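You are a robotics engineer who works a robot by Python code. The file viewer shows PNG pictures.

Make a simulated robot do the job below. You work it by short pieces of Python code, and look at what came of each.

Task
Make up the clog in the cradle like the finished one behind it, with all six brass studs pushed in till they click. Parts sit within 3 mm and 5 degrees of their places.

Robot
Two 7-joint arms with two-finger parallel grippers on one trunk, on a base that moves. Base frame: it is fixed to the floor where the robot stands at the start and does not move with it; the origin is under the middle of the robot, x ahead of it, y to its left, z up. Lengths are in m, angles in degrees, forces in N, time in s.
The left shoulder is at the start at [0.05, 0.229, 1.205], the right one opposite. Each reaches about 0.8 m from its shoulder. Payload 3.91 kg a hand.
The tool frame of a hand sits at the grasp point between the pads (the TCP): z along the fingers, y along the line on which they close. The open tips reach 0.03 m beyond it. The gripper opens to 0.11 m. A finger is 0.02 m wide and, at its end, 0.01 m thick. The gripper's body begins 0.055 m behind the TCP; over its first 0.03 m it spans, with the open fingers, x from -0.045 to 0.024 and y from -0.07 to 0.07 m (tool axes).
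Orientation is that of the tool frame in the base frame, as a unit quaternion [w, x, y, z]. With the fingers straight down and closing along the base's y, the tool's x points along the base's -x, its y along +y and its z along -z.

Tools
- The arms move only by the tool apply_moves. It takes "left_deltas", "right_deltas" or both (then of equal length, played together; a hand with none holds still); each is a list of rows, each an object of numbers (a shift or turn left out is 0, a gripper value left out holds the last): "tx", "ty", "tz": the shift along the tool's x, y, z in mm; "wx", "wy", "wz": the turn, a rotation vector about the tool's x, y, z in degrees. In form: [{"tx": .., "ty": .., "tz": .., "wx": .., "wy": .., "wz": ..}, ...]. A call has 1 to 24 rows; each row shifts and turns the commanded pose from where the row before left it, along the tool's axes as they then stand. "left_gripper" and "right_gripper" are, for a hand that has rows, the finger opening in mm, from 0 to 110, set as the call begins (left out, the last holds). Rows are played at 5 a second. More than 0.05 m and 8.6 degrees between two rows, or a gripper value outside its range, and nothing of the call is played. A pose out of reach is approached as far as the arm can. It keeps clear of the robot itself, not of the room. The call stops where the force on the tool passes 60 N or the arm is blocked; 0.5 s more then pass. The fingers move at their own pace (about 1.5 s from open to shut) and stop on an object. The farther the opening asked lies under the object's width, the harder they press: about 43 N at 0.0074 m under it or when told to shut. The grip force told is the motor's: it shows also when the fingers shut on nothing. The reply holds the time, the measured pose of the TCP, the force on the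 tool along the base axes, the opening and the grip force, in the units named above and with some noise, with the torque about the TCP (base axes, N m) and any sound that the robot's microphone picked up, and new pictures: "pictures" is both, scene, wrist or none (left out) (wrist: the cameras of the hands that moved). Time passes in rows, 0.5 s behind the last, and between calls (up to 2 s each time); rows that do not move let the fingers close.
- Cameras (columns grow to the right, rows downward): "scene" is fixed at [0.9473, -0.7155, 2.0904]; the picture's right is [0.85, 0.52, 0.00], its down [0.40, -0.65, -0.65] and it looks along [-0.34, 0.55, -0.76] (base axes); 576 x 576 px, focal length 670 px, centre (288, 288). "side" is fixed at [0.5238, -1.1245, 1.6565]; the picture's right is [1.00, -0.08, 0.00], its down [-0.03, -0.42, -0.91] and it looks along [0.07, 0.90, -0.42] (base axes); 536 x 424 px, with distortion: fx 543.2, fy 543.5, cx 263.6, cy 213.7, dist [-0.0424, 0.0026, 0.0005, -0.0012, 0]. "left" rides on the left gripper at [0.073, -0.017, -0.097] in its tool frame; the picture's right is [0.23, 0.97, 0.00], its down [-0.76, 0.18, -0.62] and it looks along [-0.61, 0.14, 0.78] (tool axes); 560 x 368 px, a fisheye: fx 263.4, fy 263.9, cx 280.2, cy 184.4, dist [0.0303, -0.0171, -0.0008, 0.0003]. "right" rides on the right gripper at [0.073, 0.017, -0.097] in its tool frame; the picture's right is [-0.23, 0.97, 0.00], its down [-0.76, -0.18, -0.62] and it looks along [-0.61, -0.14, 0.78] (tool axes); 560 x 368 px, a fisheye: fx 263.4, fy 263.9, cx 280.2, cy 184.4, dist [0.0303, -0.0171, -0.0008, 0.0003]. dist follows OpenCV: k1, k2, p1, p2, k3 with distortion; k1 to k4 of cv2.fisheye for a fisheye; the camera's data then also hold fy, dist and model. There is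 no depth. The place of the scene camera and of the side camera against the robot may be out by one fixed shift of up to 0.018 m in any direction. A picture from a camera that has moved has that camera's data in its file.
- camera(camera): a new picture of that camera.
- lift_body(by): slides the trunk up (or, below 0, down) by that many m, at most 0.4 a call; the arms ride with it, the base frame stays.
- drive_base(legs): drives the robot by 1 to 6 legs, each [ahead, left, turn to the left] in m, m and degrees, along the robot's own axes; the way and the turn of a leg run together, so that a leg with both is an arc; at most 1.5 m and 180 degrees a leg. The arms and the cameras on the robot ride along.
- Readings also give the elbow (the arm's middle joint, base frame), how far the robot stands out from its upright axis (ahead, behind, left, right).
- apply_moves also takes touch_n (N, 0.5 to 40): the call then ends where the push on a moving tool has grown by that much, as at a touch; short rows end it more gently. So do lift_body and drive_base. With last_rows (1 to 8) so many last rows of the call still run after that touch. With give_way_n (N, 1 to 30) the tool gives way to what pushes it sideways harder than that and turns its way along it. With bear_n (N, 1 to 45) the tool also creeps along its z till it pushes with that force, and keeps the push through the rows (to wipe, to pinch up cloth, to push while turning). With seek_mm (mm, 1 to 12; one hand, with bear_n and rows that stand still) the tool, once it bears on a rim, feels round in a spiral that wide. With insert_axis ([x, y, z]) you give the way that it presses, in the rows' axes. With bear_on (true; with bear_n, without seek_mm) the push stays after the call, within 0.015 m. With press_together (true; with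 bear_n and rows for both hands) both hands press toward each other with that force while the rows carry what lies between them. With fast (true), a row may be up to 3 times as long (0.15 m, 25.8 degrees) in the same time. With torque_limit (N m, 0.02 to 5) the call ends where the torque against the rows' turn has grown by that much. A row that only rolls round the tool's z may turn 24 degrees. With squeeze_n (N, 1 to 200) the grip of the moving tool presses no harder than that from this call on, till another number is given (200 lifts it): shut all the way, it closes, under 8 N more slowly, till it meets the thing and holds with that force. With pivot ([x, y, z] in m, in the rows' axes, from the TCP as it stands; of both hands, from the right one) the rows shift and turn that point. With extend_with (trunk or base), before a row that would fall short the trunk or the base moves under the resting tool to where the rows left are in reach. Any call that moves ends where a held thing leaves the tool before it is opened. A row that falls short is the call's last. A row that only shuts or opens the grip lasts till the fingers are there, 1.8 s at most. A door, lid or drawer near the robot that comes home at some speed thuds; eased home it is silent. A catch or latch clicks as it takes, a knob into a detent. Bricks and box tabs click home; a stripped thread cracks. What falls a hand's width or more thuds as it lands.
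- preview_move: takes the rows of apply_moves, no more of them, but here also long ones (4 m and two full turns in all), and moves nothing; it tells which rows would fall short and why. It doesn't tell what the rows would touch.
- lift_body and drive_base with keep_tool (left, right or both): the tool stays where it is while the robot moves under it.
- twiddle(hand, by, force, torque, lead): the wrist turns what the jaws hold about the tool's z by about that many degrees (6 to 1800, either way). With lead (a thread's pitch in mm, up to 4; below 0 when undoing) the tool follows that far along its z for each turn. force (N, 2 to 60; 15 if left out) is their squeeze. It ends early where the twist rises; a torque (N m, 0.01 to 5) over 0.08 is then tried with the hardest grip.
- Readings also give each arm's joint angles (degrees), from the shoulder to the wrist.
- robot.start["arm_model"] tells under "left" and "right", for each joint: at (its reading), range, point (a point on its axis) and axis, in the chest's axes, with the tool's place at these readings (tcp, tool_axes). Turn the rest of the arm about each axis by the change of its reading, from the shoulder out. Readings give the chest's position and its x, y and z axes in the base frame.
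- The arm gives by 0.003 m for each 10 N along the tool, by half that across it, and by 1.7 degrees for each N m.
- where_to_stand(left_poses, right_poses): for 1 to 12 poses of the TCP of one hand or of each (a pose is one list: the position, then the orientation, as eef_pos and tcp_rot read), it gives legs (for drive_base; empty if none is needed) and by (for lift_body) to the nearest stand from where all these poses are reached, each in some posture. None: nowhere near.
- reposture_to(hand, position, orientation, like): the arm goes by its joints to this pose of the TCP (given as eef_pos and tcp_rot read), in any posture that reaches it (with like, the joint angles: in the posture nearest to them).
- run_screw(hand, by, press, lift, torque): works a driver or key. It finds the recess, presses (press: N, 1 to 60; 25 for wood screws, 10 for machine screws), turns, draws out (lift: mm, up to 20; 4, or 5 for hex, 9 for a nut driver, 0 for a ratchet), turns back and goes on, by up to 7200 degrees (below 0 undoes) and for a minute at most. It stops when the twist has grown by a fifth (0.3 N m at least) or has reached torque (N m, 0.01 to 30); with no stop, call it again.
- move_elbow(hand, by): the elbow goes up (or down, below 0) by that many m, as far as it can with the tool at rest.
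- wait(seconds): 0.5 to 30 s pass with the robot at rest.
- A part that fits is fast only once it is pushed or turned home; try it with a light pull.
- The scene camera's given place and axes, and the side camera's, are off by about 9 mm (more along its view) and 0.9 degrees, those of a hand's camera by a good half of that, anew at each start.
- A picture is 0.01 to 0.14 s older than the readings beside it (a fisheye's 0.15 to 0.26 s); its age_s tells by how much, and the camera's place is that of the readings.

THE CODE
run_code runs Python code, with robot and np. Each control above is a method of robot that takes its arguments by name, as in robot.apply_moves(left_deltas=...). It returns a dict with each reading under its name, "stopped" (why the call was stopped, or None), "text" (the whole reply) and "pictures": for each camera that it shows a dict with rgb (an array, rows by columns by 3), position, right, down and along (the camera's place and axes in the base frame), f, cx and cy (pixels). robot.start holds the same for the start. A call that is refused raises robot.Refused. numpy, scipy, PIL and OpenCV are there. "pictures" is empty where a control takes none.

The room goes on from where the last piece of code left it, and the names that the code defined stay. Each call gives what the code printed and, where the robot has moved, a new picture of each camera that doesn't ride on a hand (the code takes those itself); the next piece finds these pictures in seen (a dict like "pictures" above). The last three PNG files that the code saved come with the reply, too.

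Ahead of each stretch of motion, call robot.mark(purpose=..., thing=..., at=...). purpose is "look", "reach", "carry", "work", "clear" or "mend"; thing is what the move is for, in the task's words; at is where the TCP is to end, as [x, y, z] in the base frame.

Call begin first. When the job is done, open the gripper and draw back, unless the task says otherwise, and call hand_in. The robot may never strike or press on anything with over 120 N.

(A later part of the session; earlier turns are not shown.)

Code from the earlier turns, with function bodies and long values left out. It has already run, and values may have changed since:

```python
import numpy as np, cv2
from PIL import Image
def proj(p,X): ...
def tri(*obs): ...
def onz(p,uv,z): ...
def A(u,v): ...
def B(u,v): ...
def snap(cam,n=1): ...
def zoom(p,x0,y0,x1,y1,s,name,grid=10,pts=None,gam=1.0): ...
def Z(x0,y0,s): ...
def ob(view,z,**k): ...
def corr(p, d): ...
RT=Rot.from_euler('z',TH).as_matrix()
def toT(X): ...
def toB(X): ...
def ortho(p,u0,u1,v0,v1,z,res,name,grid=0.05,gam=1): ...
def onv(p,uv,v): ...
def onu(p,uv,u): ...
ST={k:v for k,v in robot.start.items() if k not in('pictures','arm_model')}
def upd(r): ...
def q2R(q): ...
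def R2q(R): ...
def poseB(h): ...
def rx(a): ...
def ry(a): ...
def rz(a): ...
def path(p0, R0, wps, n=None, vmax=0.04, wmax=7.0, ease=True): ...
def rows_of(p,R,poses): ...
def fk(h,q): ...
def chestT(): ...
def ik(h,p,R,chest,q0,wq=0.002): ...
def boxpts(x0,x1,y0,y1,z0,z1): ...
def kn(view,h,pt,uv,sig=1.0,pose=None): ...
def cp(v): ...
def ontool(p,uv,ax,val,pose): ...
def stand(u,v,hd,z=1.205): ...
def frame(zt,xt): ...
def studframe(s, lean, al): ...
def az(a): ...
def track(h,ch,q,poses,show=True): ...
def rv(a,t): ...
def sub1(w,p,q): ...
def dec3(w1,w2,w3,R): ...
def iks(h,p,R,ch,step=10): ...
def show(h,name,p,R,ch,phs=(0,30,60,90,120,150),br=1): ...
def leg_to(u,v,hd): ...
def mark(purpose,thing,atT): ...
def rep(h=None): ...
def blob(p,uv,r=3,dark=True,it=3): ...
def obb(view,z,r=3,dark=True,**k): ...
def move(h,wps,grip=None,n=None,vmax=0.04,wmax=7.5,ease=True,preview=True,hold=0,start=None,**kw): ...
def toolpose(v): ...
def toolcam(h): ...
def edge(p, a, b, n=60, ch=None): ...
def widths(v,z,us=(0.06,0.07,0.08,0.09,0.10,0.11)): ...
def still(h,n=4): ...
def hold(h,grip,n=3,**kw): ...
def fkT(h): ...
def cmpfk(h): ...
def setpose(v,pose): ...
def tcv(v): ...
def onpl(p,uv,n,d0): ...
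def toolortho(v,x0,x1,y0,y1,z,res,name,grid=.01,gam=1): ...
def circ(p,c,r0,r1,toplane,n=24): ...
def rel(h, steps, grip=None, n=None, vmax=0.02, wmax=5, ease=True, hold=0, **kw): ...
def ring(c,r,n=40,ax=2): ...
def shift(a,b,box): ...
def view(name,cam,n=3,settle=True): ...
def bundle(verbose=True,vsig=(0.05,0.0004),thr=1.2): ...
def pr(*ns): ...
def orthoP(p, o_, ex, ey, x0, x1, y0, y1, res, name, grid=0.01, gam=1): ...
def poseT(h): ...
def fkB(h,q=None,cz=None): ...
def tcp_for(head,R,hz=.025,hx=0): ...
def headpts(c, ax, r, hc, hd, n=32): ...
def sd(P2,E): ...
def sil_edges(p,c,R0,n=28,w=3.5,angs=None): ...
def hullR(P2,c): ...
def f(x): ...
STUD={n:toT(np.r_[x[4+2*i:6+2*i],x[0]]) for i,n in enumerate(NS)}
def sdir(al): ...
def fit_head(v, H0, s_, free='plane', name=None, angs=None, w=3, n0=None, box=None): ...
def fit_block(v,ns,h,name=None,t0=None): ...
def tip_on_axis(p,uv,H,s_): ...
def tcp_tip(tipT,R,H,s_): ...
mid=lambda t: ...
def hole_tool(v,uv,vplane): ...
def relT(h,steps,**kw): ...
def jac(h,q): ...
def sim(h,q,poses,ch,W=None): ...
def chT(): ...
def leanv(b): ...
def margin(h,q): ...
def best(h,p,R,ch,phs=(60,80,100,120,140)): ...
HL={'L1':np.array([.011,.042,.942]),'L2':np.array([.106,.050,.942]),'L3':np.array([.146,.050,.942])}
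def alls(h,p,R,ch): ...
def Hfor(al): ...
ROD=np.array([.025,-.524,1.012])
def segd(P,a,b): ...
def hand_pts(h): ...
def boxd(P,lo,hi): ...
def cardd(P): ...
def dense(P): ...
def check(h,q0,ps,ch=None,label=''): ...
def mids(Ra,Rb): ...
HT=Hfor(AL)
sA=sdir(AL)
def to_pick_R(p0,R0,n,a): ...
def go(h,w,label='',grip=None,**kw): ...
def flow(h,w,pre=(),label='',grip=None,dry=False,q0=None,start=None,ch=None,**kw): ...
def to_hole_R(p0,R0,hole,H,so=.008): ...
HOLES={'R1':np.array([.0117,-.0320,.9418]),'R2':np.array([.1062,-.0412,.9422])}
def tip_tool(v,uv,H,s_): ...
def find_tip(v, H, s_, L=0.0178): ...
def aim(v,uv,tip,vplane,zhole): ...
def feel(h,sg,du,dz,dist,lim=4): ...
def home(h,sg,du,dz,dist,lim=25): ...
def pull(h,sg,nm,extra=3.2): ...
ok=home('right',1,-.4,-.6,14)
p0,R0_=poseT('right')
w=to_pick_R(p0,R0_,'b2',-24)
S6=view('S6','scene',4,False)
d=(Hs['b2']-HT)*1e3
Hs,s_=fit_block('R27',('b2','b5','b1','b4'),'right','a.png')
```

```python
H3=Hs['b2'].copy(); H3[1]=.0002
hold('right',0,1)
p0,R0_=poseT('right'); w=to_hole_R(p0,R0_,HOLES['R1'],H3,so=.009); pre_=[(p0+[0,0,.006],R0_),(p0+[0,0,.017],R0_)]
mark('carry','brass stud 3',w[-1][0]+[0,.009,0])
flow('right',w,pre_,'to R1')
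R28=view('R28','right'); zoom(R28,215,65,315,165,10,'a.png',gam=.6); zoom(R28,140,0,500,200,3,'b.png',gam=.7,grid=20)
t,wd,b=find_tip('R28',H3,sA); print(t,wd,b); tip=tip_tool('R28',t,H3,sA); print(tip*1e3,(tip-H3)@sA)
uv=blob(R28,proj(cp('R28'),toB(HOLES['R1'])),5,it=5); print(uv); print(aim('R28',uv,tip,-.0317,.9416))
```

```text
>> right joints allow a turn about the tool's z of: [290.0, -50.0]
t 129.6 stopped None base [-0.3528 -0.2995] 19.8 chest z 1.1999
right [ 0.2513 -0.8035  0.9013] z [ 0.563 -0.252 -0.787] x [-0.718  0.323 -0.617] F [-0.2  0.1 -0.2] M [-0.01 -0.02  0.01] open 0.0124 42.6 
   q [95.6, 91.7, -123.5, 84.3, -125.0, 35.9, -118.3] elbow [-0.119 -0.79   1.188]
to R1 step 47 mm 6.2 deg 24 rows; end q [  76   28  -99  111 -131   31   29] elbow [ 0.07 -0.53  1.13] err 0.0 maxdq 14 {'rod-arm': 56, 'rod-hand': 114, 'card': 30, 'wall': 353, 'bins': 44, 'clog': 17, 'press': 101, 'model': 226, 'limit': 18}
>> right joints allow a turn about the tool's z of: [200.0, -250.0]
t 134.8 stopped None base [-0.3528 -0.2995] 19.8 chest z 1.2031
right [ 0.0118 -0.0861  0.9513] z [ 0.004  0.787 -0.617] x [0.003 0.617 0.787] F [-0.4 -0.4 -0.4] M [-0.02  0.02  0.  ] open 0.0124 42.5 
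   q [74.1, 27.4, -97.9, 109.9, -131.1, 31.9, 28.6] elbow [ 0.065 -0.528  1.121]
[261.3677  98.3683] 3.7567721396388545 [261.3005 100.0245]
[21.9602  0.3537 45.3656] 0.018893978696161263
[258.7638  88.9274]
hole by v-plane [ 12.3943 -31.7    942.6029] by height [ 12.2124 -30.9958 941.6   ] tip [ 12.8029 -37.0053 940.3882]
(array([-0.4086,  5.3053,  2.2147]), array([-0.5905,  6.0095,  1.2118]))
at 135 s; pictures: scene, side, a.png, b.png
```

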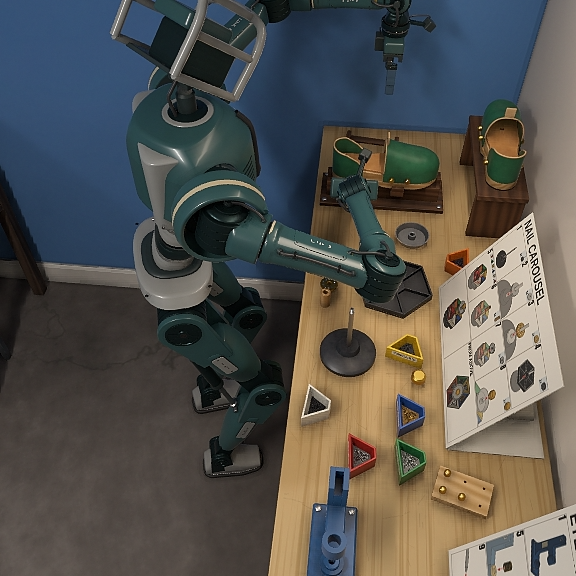

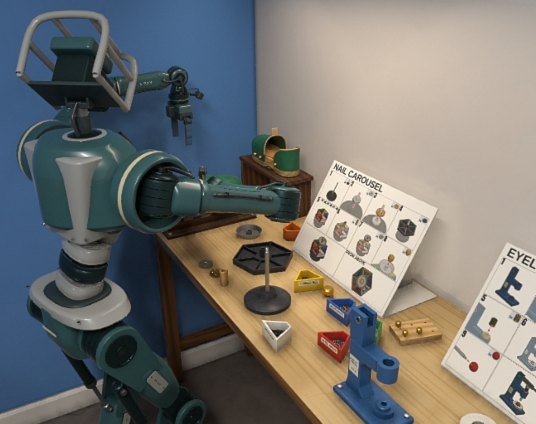

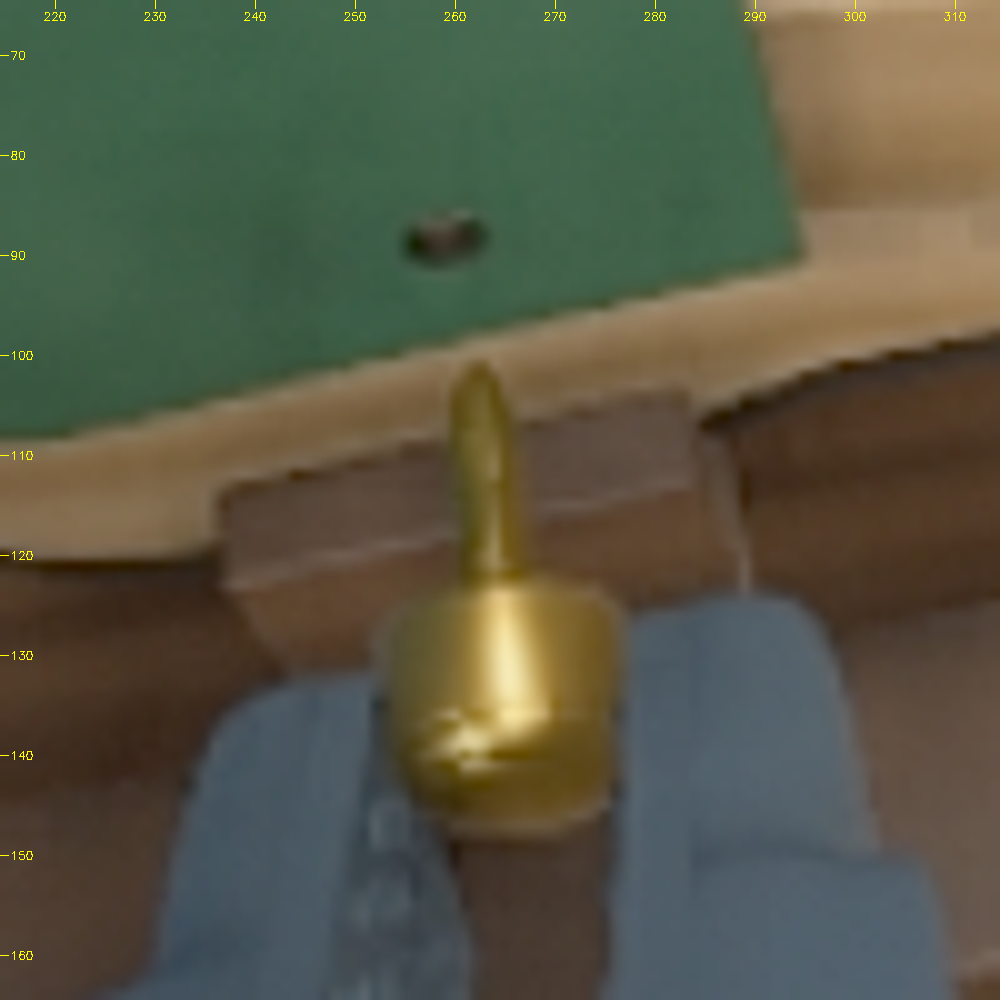

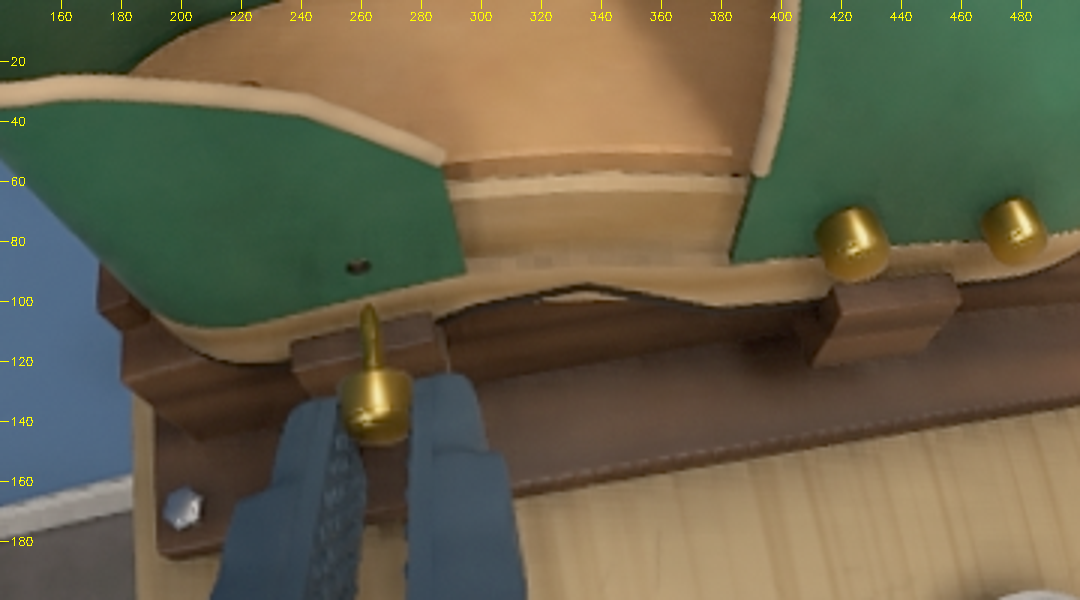

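```python
tip=tip_tool('R28',(262.3,100.5),H3,sA); a1,a2=aim('R28',(259.0,88.4),tip,-.0317,.9415); print(a1,a2)
def feel(h,sg,du,dz,gap,depth=8,lim=5):
    P0=poseT(h)[0]; relT(h,[(du,sg*gap*.4,dz),(du,sg*gap*.8,dz),(du,sg*(gap+depth),dz)],n=10,ease=False,touch_n=lim,vmax=.0015); print('moved',(poseT(h)[0]-P0)*1e3); return ST['stopped']
mark('work','brass stud 3',poseT('right')[0]+[-.001,.025,.001])
feel('right',1,a2[0],a2[2],a2[1])
R29=view('R29','right'); rep('right'); zoom(R29,235,85,295,145,16,'a.png',gam=.6)
```

```text
hole by v-plane [ 12.6512 -31.7    943.0641] by height [ 12.3697 -30.5978 941.5   ] tip [ 13.1778 -38.5644 940.3938]
[-0.5266  6.8644  2.6702] [-0.8081  7.9666  1.1062]
>> right joints allow a turn about the tool's z of: [200.0, -250.0]
t 137.7 stopped None base [-0.3528 -0.2995] 19.8 chest z 1.2031
right [ 0.012  -0.072   0.9526] z [ 0.005  0.785 -0.619] x [0.002 0.619 0.785] F [-0.  -0.1  0.1] M [-0.01  0.    0.02] open 0.0124 42.9 
   q [74.2, 24.8, -97.4, 107.6, -130.4, 32.5, 28.4] elbow [ 0.066 -0.514  1.125]
moved [-0.1861 14.2484  1.4323]
t 138.2 stopped None base [-0.3528 -0.2995] 19.8 chest z 1.2031
right [ 0.012  -0.072   0.9526] z [ 0.005  0.785 -0.619] x [0.002 0.619 0.785] F [0.2 0.6 0.9] M [-0.01  0.02  0.01] open 0.0124 43.1 
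   q [74.2, 24.8, -97.4, 107.6, -130.4, 32.5, 28.4] elbow [ 0.066 -0.514  1.125]
at 138 s; pictures: scene, side, a.png
```

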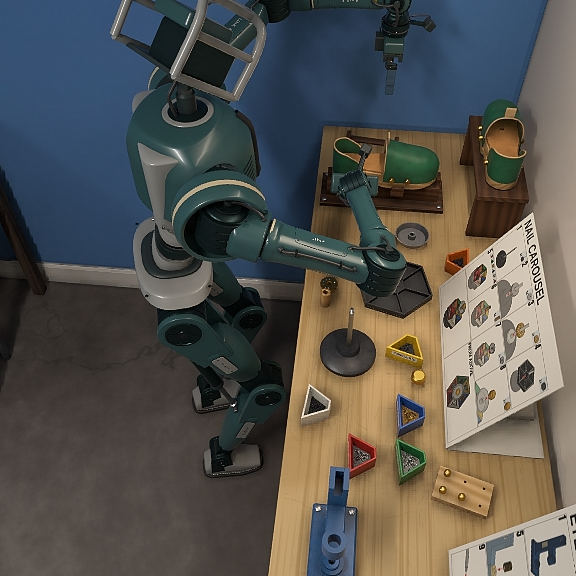

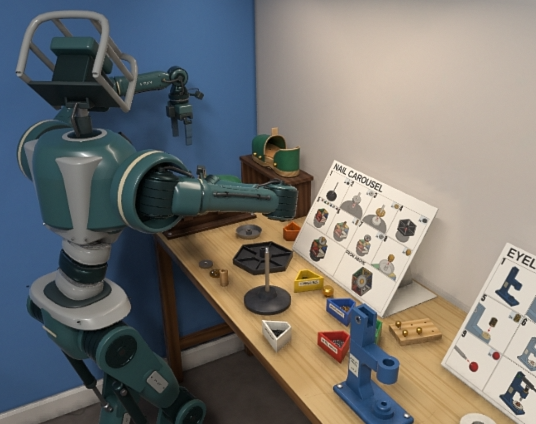

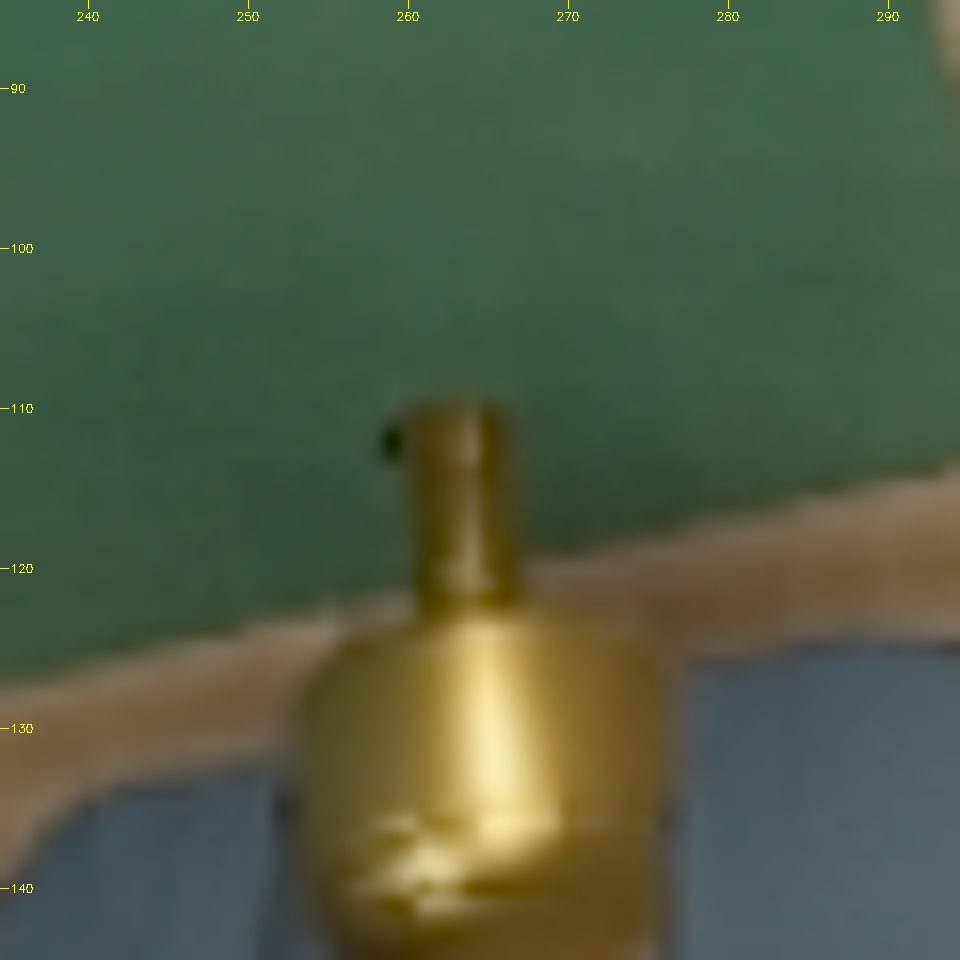

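```python
ok=home('right',1,-.4,0,16); print(ok)
if ok: pull('right',1,'R30')
```

```text
>> right joints allow a turn about the tool's z of: [200.0, -260.0]
>> heard: snap
t 140.5 stopped None base [-0.3529 -0.2997] 19.7 chest z 1.2023
right [ 0.0124 -0.0588  0.952 ] z [ 0.001  0.784 -0.621] x [0.001 0.621 0.784] F [ -2.5 -10.2   2.6] M [0.03 0.07 0.17] open 0.0123 43.3 
   q [74.4, 22.4, -97.2, 105.1, -129.1, 32.5, 27.6] elbow [ 0.066 -0.497  1.124]
moved [ 0.4354 13.1426 -0.6204]
True
>> right joints allow a turn about the tool's z of: [200.0, -250.0]
t 142.5 stopped None base [-0.3528 -0.2995] 19.8 chest z 1.2032
right [ 0.0127 -0.0621  0.953 ] z [ 0.     0.789 -0.614] x [-0.     0.614  0.789] F [-1.1  3.8  2.8] M [0.05 0.06 0.2 ] open 0.0123 43.0 
   q [74.0, 23.2, -97.0, 105.7, -129.5, 32.1, 27.4] elbow [ 0.064 -0.504  1.119]
moved [ 0.198  -2.7949  1.1419]
at 143 s; pictures: scene, side, a.png
```

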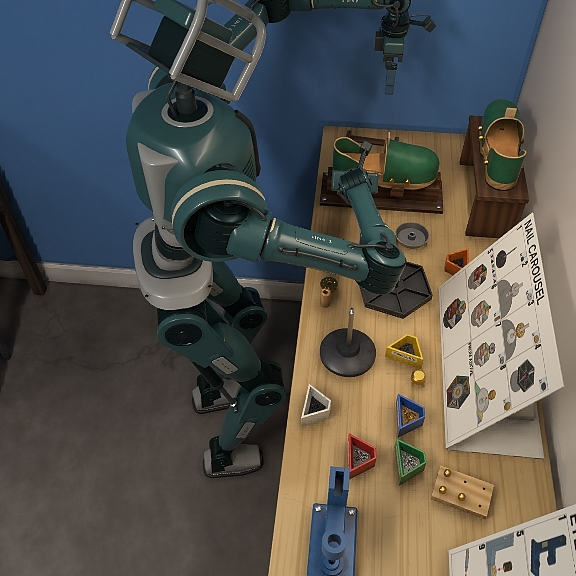

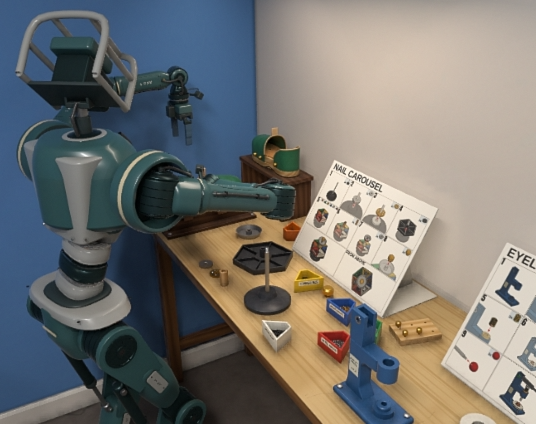

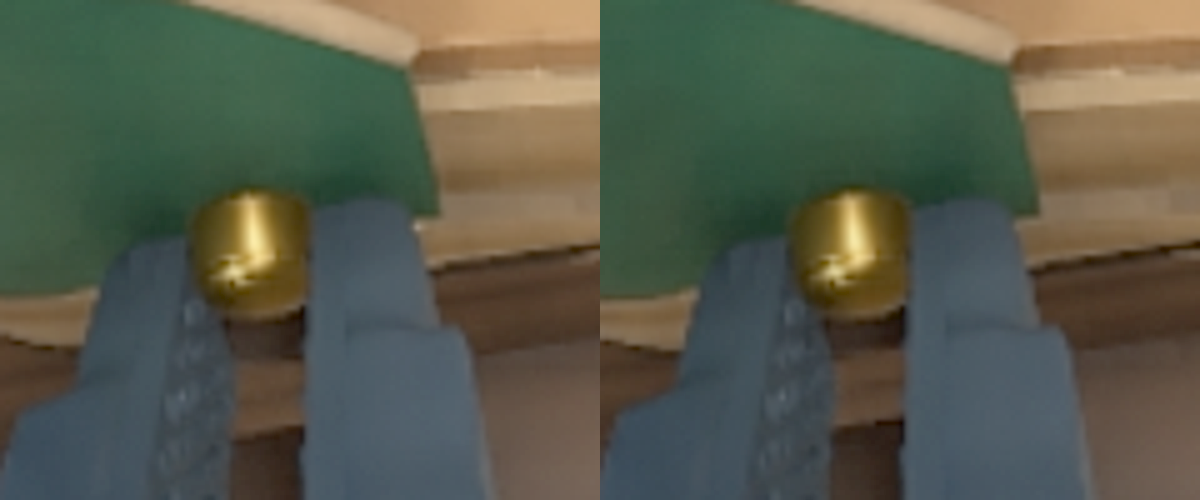

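```python
import itertools,time
HPL=dense(hand_pts('left'))
def evalp(h,o_,ps):
    m={k:9 for k in('rod','card','wall','bins','clog','press','model','limit','sing','wsing')}
    rodp=[ROD-[0,0,z_] for z_ in(0,.03,.06,.1)]
    for (q,P_,e),(p,R) in zip(o_,ps):
        W=HPL@R.T+p
        m['rod']=min(m['rod'],*[min(segd(r_,P_[1],P_[3])-.055,segd(r_,P_[3],P_[5])-.045,np.linalg.norm(r_-P_[3])-.068,segd(r_,P_[5],p-.06*R[:,2])-.04,np.linalg.norm(W-r_,axis=1).min()) for r_ in rodp])
        m['card']=min(m['card'],cardd(W),cardd(P_[5:6])-.045,cardd(P_[3:4])-.068); m['wall']=min(m['wall'],.294-W[:,1].max(),.294-P_[5][1]-.04,.294-P_[3][1]-.068)
        m['bins']=min(m['bins'],boxd(W[8:],np.array([-.07,-.82,.8]),np.array([.185,-.1,.888])).min())
        m['clog']=min(m['clog'],boxd(W[8:29],np.array([-.05,-.042,.8]),np.array([.226,.051,1.02])).min(),boxd(W,np.array([.08,-.01,.8]),np.array([.095,.02,1.05])).min())
        m['press']=min(m['press'],boxd(W,np.array([-.02,-1.05,.8]),np.array([.06,-.88,1.06])).min())
        m['model']=min(m['model'],boxd(W,np.array([.3,-.14,.8]),np.array([.43,.16,1.15])).min()); m['limit']=min(m['limit'],margin(h,q)/1e3)
        m['sing']=min(m['sing'],abs(q[1]-90)/1e3); m['wsing']=min(m['wsing'],abs(q[5])/1e3)
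    m={k:int(round(v*1e3)) for k,v in m.items()}; m['dq']=int(max(abs(b[0]-a[0]).max() for a,b in zip(o_[:-1],o_[1:]))); m['err']=round(max(o[2] for o in o_)*1e3,1); return m
def pickpose(n,al,a,up=0.): Rk=studframe((0,0,-1),az(a),al); return STUD[n]+[0,0,up]-Rk@Hfor(al),Rk
def inspose(hn,al,b,so=.008): Ri=studframe((0,-1,0),leanv(b),al); return HL[hn]+[0,so,-.0005]-Ri@(Hfor(al)+.0175*sdir(al)),Ri
def best(h,p,R,ch,wall=True):
    sols,d=iks(h,p,R,ch,10); out=[]
    for ph,q,e in sols:
        if q[5]<0: continue
        wr=p-R[:,2]*.25
        out.append((ph,q,e))
    return out,d
# static look: feasible swivel ranges at the pick and at the holes
for hd,v in((-20,-.42),(-27,-.42),(-35,-.42),(-27,-.39),(-35,-.39)):
    ch=stand(-.33,v,hd,1.24); print('stance',hd,v)
    for al in(-50,):
        for n in('b1','b4','b5'):
            p,R=pickpose(n,al,-50); s,d=best('left',p,R,ch); s=[x for x in s if margin('left',x[1])>3]; print('  ',n,round(d,3),[x[0] for x in s][:1],[x[0] for x in s][-1:],max([margin('left',x[1]) for x in s]+[0]).__round__())
        for hn,b in(('L1',30),('L2',30),('L3',30)):
            p,R=inspose(hn,al,b); s,d=best('left',p,R,ch); s=[x for x in s if margin('left',x[1])>3]; print('  ',hn,round(d,3),[(x[0],int(x[1][0]),int(x[1][1]),int(x[1][5])) for x in s][::2])
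```

```text
stance -20 -0.42
   b1 0.6 [50] [110] 6
   b4 0.621 [] [] 0
   b5 0.647 [] [] 0
   L1 0.485 [(-180, 7, 111, 70), (-160, 151, 68, 79), (-150, 135, 66, 85), (-140, 120, 64, 91), (-130, 107, 61, 97), (-110, 86, 55, 111), (50, -39, 33, 104), (70, -54, 37, 91), (80, -62, 40, 85), (90, 109, 136, 79), (110, 93, 130, 70), (130, 74, 123, 64), (150, 52, 117, 63), (170, 24, 112, 66)]
   L2 0.527 [(-180, 156, 72, 73), (-170, 141, 69, 77), (-160, 128, 66, 82), (-150, 117, 63, 87), (-140, 108, 60, 92), (-120, 91, 54, 104), (30, -15, 42, 109), (40, -22, 44, 104), (50, -29, 47, 98), (60, -36, 49, 92), (70, -44, 52, 87), (80, -52, 55, 82), (90, -60, 58, 77), (100, 109, 117, 73), (120, 87, 111, 67), (140, 56, 106, 65), (160, 15, 104, 67)]
   L3 0.545 [(-180, 140, 72, 75), (-170, 129, 69, 78), (-160, 119, 65, 83), (-150, 110, 62, 87), (-130, 95, 56, 98), (-110, 82, 50, 108), (30, -9, 47, 106), (40, 163, 130, 101), (50, 157, 127, 96), (60, 150, 124, 91), (70, 143, 121, 86), (80, 135, 118, 81), (90, 127, 114, 77), (100, 117, 111, 73), (120, 92, 104, 68), (140, 49, 100, 67), (160, -5, 101, 69), (170, -24, 104, 71)]
stance -27 -0.42
   b1 0.574 [60] [130] 19
   b4 0.596 [60] [130] 11
   b5 0.622 [] [] 0
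   L1 0.495 [(-180, 31, 114, 72), (-160, 0, 108, 81), (-150, -19, 106, 86), (-140, -42, 106, 92), (-120, 98, 70, 104), (50, -43, 28, 107), (70, -58, 30, 94), (110, 93, 139, 74), (130, 78, 132, 68), (150, 62, 125, 66), (170, 43, 117, 69)]
   L2 0.532 [(-180, 10, 105, 75), (-160, 150, 74, 83), (-150, 131, 72, 88), (-140, 115, 70, 94), (-120, 91, 65, 105), (40, -30, 41, 106), (50, -37, 42, 100), (60, -44, 44, 95), (70, -52, 46, 90), (80, -59, 48, 85), (90, 113, 129, 80), (110, 97, 123, 73), (130, 79, 117, 69), (150, 58, 112, 68), (170, 29, 107, 72)]
   L3 0.548 [(-180, -4, 102, 77), (-170, -25, 103, 80), (-160, -43, 105, 84), (-150, -59, 107, 89), (-130, 97, 66, 99), (-110, 79, 60, 109), (30, 160, 134, 108), (40, 153, 133, 103), (50, 146, 131, 98), (60, 139, 129, 93), (70, 132, 127, 88), (80, 125, 125, 84), (90, 117, 122, 80), (110, 101, 117, 73), (130, 81, 111, 70), (150, 55, 106, 70), (170, 17, 102, 74)]
stance -35 -0.42
   b1 0.545 [70] [140] 17
   b4 0.567 [70] [140] 21
   b5 0.592 [60] [130] 21
   L1 0.511 [(-140, 9, 100, 94), (-130, -21, 96, 100), (50, -48, 23, 110), (70, -61, 24, 98), (140, 75, 138, 71), (160, 64, 129, 72)]
   L2 0.543 [(-180, 45, 109, 79), (-160, 18, 102, 86), (-140, 145, 81, 95), (-130, 112, 80, 100), (-110, 71, 74, 111), (40, 141, 142, 109), (50, 135, 142, 103), (60, 128, 142, 98), (70, 122, 141, 93), (90, 109, 137, 84), (110, 97, 133, 77), (130, 84, 127, 73), (150, 70, 120, 73), (170, 55, 113, 76)]
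   L3 0.557 [(-180, 42, 105, 80), (-160, 6, 99, 87), (-150, -22, 98, 91), (-140, -53, 98, 96), (-120, 82, 76, 105), (30, -29, 43, 110), (40, -35, 43, 106), (50, -42, 43, 101), (60, -48, 44, 96), (70, -54, 45, 92), (80, -61, 47, 88), (90, 112, 131, 84), (110, 99, 126, 78), (130, 86, 121, 74), (150, 71, 114, 74), (170, 54, 108, 77)]
stance -27 -0.39
   b1 0.597 [50] [130] 11
   b4 0.62 [] [] 0
   b5 0.645 [] [] 0
   L1 0.467 [(-180, 26, 116, 68), (-160, -5, 110, 77), (-150, -24, 109, 83), (-140, -44, 110, 90), (-120, 100, 65, 103), (50, -43, 24, 105), (70, -58, 27, 91), (120, 84, 138, 65), (140, 68, 131, 61), (160, 49, 123, 62)]
   L2 0.506 [(-180, 4, 109, 70), (-170, -14, 109, 75), (-160, -31, 110, 80), (-150, -48, 111, 85), (-140, -62, 114, 91), (-120, 94, 59, 104), (30, -23, 35, 111), (40, 149, 143, 105), (50, 142, 141, 98), (60, 134, 139, 92), (70, 127, 137, 86), (80, 119, 135, 81), (100, 103, 129, 71), (120, 86, 123, 64), (140, 65, 117, 62), (160, 38, 111, 64)]
   L3 0.523 [(-180, -8, 106, 71), (-170, -26, 108, 76), (-160, -42, 110, 81), (-150, -56, 112, 86), (-130, 101, 61, 97), (-110, 83, 55, 109), (30, 160, 139, 107), (40, 153, 137, 102), (50, 146, 135, 96), (60, 138, 133, 90), (70, 131, 131, 85), (80, 123, 128, 79), (100, 106, 122, 71), (120, 87, 116, 65), (140, 63, 110, 63), (160, 30, 107, 65)]
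stance -35 -0.39
   b1 0.568 [70] [140] 22
   b4 0.591 [60] [130] 18
   b5 0.615 [] [] 0
   L1 0.483 [(-180, 45, 121, 71), (-160, 26, 111, 80), (-140, -6, 103, 91), (-130, -36, 100, 97), (-110, 81, 75, 110), (60, -53, 19, 102), (140, 73, 140, 66), (160, 60, 131, 66)]
   L2 0.516 [(-180, 35, 111, 73), (-160, 4, 105, 82), (-150, -17, 103, 87), (-140, -41, 103, 93), (-120, 95, 72, 105), (40, -37, 32, 107), (60, -50, 33, 96), (80, 115, 143, 84), (100, 101, 139, 75), (120, 87, 133, 69), (140, 73, 126, 66), (160, 56, 119, 68)]
   L3 0.532 [(-180, 29, 107, 74), (-160, -8, 103, 83), (-150, -31, 103, 88), (-140, -53, 104, 93), (-120, 91, 71, 104), (30, -27, 37, 110), (40, -34, 38, 104), (50, -41, 38, 99), (60, -48, 39, 93), (70, -55, 41, 88), (80, -62, 43, 83), (90, 110, 134, 79), (110, 96, 129, 71), (130, 81, 123, 67), (150, 64, 117, 67), (170, 43, 110, 71)]
at 143 s; pictures: none, as the robot has not moved
```

```python
ALL=-48
def to_hole_L(p0,R0,hn,b,so=.008,off=(0,0,0)):
    pre,Ri=inspose(hn,ALL,b,so); pre=pre+np.array(off); m_=mids(R0,Ri)
    return [(p0+[-.015,.03,.085],m_(.05)),(np.array([.225,-.50,1.10]),m_(.32)),(np.array([.22,-.2,1.125]),m_(.62)),(np.array([pre[0]*.6+.07,.03,1.105]),m_(.9)),(pre+[0,.016,.07],Ri),(pre,Ri)]
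def to_pick_L(p0,R0,n,a):
    hov,Rk=pickpose(n,ALL,a,.022); m_=mids(R0,Rk)
    return [(p0+[0,.018,.008],R0),(p0+[0,.028,.085],R0),(np.array([p0[0]*.6+.07,.03,1.105]),m_(.1)),(np.array([.22,-.2,1.125]),m_(.38)),(np.array([.225,-.5,1.10]),m_(.68)),(hov+[-.015,.03,.07],m_(.95)),(hov,Rk)]
def cyc(ch,a,bs,ph0=90,W=None,verbose=False,order=(('b1','L3'),('b4','L2'),('b5','L1'))):
    p,R=pickpose(order[0][0],ALL,a); s,d=best('left',p,R,ch); s=[x for x in s if x[0]==ph0]
    if not s: print('no start'); return
    q=s[0][1]
    for i,(n,hn) in enumerate(order):
        if i:
            ps=path(p,R,to_pick_L(p,R,n,a),n=40)+[pickpose(n,ALL,a)]; o=sim('left',q,ps,ch,W); q=o[-1][0]; p,R=ps[-1]; print('  pick',n,q.round().astype(int),o[-1][1][3].round(2),evalp('left',o,ps))
        else: print('  start',q.round())
        p=p+[0,0,.02]; ps=path(p,R,to_hole_L(p,R,hn,bs[hn]),n=40); o=sim('left',q,ps,ch,W); q=o[-1][0]; print('  hole',hn,q.round().astype(int),o[-1][1][3].round(2),evalp('left',o,ps))
        if verbose:
            for (q_,P_,e),(p_,R_) in list(zip(o,ps))[::3]: print('      ',q_.round().astype(int),P_[3].round(2),P_[5].round(2),p_.round(2))
        p,R=inspose(hn,ALL,bs[hn],-.0175)
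cyc(stand(-.33,-.43,-33,1.22),-50,dict(L1=30,L2=30,L3=30),verbose=True)
```

```text
start [  72.   11.  -98.   63. -147.   41.   66.]
  hole L3 [ 105  125 -118   52  -38   85   30] [-0.15  0.04  1.17] {'rod': 80, 'card': 37, 'wall': 8, 'bins': 27, 'clog': 42, 'press': 123, 'model': 59, 'limit': 14, 'sing': 0, 'wsing': 45, 'dq': 8, 'err': np.float64(0.0)}
       [  75   13  -97   69 -145   45   66] [ 0.11 -0.39  1.14] [ 0.12 -0.67  1.06] [ 0.21 -0.78  0.93]
       [  80   21  -93   84 -140   55   70] [ 0.13 -0.35  1.17] [ 0.11 -0.65  1.13] [ 0.2  -0.76  1.  ]
       [  82   32  -88   98 -135   59   77] [ 0.14 -0.29  1.18] [ 0.12 -0.59  1.18] [ 0.21 -0.7   1.05]
       [  83   49  -83  111 -128   60   82] [ 0.14 -0.2   1.19] [ 0.13 -0.5   1.21] [ 0.22 -0.61  1.08]
       [  82   67  -79  121 -119   57   83] [ 0.1  -0.11  1.2 ] [ 0.14 -0.41  1.23] [ 0.22 -0.52  1.1 ]
       [  82   84  -77  126 -106   52   80] [ 0.05 -0.04  1.22] [ 0.15 -0.32  1.24] [ 0.22 -0.43  1.11]
       [ 82 101 -77 126 -88  48  70] [-0.03  0.01  1.23] [ 0.15 -0.23  1.25] [ 0.22 -0.35  1.12]
       [ 85 114 -79 121 -69  50  57] [-0.09  0.04  1.23] [ 0.15 -0.14  1.25] [ 0.22 -0.26  1.12]
       [ 87 122 -82 112 -57  57  49] [-0.14  0.04  1.23] [ 0.14 -0.06  1.25] [ 0.22 -0.17  1.12]
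       [ 89 129 -84 102 -48  67  45] [-0.18  0.05  1.23] [0.12 0.03 1.25] [ 0.19 -0.09  1.12]
       [ 88 133 -87  90 -43  77  44] [-0.2   0.04  1.23] [0.09 0.12 1.24] [ 0.16 -0.01  1.11]
       [ 89 130 -92  71 -39  86  41] [-0.18  0.04  1.22] [0.08 0.2  1.21] [0.15 0.07 1.09]
       [  97  124 -107   52  -37   91   34] [-0.15  0.04  1.2 ] [0.07 0.25 1.14] [0.14 0.12 1.02]
       [ 105  125 -118   52  -38   85   30] [-0.15  0.04  1.17] [0.07 0.23 1.08] [0.14 0.1  0.96]
  pick b4 [  70    3  -95   54 -146   41   62] [ 0.08 -0.43  1.11] {'rod': 52, 'card': 46, 'wall': 21, 'bins': 13, 'clog': 41, 'press': 93, 'model': 60, 'limit': 14, 'sing': 3, 'wsing': 41, 'dq': 8, 'err': np.float64(0.0)}
  hole L2 [ 101  131 -116   59  -37   84   29] [-0.19  0.04  1.18] {'rod': 72, 'card': 65, 'wall': 8, 'bins': 30, 'clog': 23, 'press': 93, 'model': 60, 'limit': 10, 'sing': 3, 'wsing': 45, 'dq': 7, 'err': np.float64(0.0)}
       [  73    6  -94   60 -144   45   62] [ 0.09 -0.42  1.13] [ 0.11 -0.71  1.06] [ 0.2  -0.82  0.93]
       [  79   14  -89   78 -140   56   68] [ 0.12 -0.38  1.16] [ 0.1  -0.68  1.13] [ 0.19 -0.79  1.01]
       [  80   27  -85   93 -137   61   75] [ 0.14 -0.32  1.17] [ 0.11 -0.62  1.17] [ 0.2  -0.72  1.05]
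       [  80   44  -80  108 -131   63   80] [ 0.14 -0.23  1.18] [ 0.13 -0.52  1.21] [ 0.21 -0.63  1.07]
       [  78   62  -75  119 -121   60   82] [ 0.11 -0.13  1.19] [ 0.14 -0.43  1.23] [ 0.22 -0.54  1.09]
       [  77   81  -72  125 -109   53   81] [ 0.06 -0.05  1.21] [ 0.15 -0.34  1.24] [ 0.22 -0.45  1.11]
       [ 77  99 -72 126 -90  47  72] [-0.02  0.01  1.23] [ 0.15 -0.24  1.25] [ 0.22 -0.36  1.12]
       [ 79 113 -76 122 -69  47  57] [-0.09  0.04  1.24] [ 0.15 -0.15  1.25] [ 0.22 -0.27  1.12]
       [ 83 122 -80 113 -55  55  47] [-0.14  0.04  1.24] [ 0.15 -0.06  1.25] [ 0.22 -0.18  1.12]
       [ 85 130 -83 104 -46  65  43] [-0.18  0.04  1.24] [0.12 0.03 1.25] [ 0.19 -0.09  1.12]
       [ 85 136 -87  93 -40  75  41] [-0.22  0.04  1.24] [0.08 0.11 1.24] [ 0.15 -0.01  1.11]
       [ 86 136 -92  77 -36  85  39] [-0.21  0.04  1.23] [0.05 0.19 1.21] [0.12 0.07 1.09]
       [  93  131 -106   59  -36   90   33] [-0.19  0.04  1.21] [0.03 0.25 1.14] [0.1  0.12 1.02]
       [ 101  131 -116   59  -37   84   29] [-0.19  0.04  1.18] [0.03 0.23 1.08] [0.1  0.1  0.96]
  pick b5 [  69   -2  -90   40 -139   35   48] [ 0.06 -0.45  1.11] {'rod': 52, 'card': 20, 'wall': 21, 'bins': 19, 'clog': 21, 'press': 113, 'model': 59, 'limit': 10, 'sing': 3, 'wsing': 35, 'dq': 7, 'err': np.float64(0.1)}
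  hole L1 [130 145 -88  60 -82 112  36] [-0.21  0.    1.07] {'rod': 74, 'card': 36, 'wall': 0, 'bins': 51, 'clog': 15, 'press': 112, 'model': 60, 'limit': 2, 'sing': 1, 'wsing': 40, 'dq': 29, 'err': np.float64(34.5)}
       [  72    2  -89   48 -139   40   51] [ 0.08 -0.43  1.12] [ 0.15 -0.72  1.06] [ 0.24 -0.83  0.93]
       [  77   12  -85   69 -138   53   59] [ 0.11 -0.39  1.15] [ 0.14 -0.69  1.14] [ 0.23 -0.8   1.01]
       [  77   26  -80   88 -136   60   69] [ 0.14 -0.32  1.16] [ 0.14 -0.62  1.18] [ 0.23 -0.73  1.05]
       [  76   43  -75  106 -130   64   77] [ 0.14 -0.22  1.17] [ 0.14 -0.52  1.21] [ 0.23 -0.63  1.08]
       [  74   63  -69  119 -121   61   80] [ 0.11 -0.12  1.18] [ 0.14 -0.42  1.23] [ 0.23 -0.53  1.1 ]
       [  71   82  -66  125 -107   53   80] [ 0.05 -0.04  1.21] [ 0.15 -0.33  1.24] [ 0.22 -0.44  1.11]
       [ 71 102 -67 126 -86  45  69] [-0.03  0.01  1.24] [ 0.15 -0.23  1.25] [ 0.22 -0.34  1.12]
       [ 75 116 -73 120 -64  46  53] [-0.1   0.04  1.26] [ 0.15 -0.13  1.25] [ 0.22 -0.25  1.12]
       [ 79 124 -79 111 -50  54  44] [-0.15  0.04  1.25] [ 0.14 -0.05  1.25] [ 0.21 -0.16  1.12]
       [ 82 135 -84 106 -42  64  40] [-0.21  0.04  1.25] [0.09 0.04 1.25] [ 0.17 -0.08  1.12]
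       [ 82 144 -88  98 -36  76  38] [-0.26  0.03  1.25] [0.03 0.12 1.24] [ 0.1  -0.01  1.11]
       [122 145 -78  84 -68 112  55] [-0.23  0.01  1.1 ] [-0.02  0.19  1.21] [0.04 0.06 1.09]
       [119 145 -84  66 -70 112  43] [-0.23  0.01  1.11] [-0.05  0.25  1.15] [0.   0.11 1.02]
       [130 145 -88  60 -82 112  36] [-0.21  0.    1.07] [-0.05  0.25  1.08] [0.   0.1  0.96]
at 143 s; pictures: none, as the robot has not moved
```

```python
sc=view('w_sc','scene',settle=False); sd_=view('w_sd','side',settle=False)
ch=chT()
def jointsT(h):
    p,R,J,P_=jac(h,ST[h+'_joint angles']); c,C=chT(); return P_@C.T+c,J[3:].T@C.T
def ringpts(p,c,r):
    d=toB(c)-np.array(p['position']); d/=np.linalg.norm(d); a=np.cross(d,[0,0,1]); a/=np.linalg.norm(a); b=np.cross(d,a); t=np.linspace(0,2*np.pi,36)
    return proj(p,toB(c)+r*(np.outer(np.cos(t),a)+np.outer(np.sin(t),b)))
PL,AXL=jointsT('left'); PR,AXR=jointsT('right'); print(PL[5],AXL[5],PR[5],AXR[5])
p=cp('w_sd'); P=np.vstack([ringpts(p,PL[5],.04),ringpts(p,PL[5],.055)]); c=P.mean(0).astype(int); zoom(p,c[0]-60,c[1]-40,c[0]+50,c[1]+80,8,'a.png',gam=.7,pts=P)
p=cp('w_sc'); P=np.vstack([ringpts(p,PR[5],.04),ringpts(p,PR[5],.055)]); c=P.mean(0).astype(int); zoom(p,c[0]-50,c[1]-50,c[0]+70,c[1]+110,6,'b.png',gam=.7,pts=P)
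```

```text
[0.0805 0.1599 1.3228] [ 0.1244  0.9922 -0.002 ] [ 0.0126 -0.2121  1.0697] [-0.8878 -0.2825 -0.3634]
at 143 s; pictures: a.png, b.png
```

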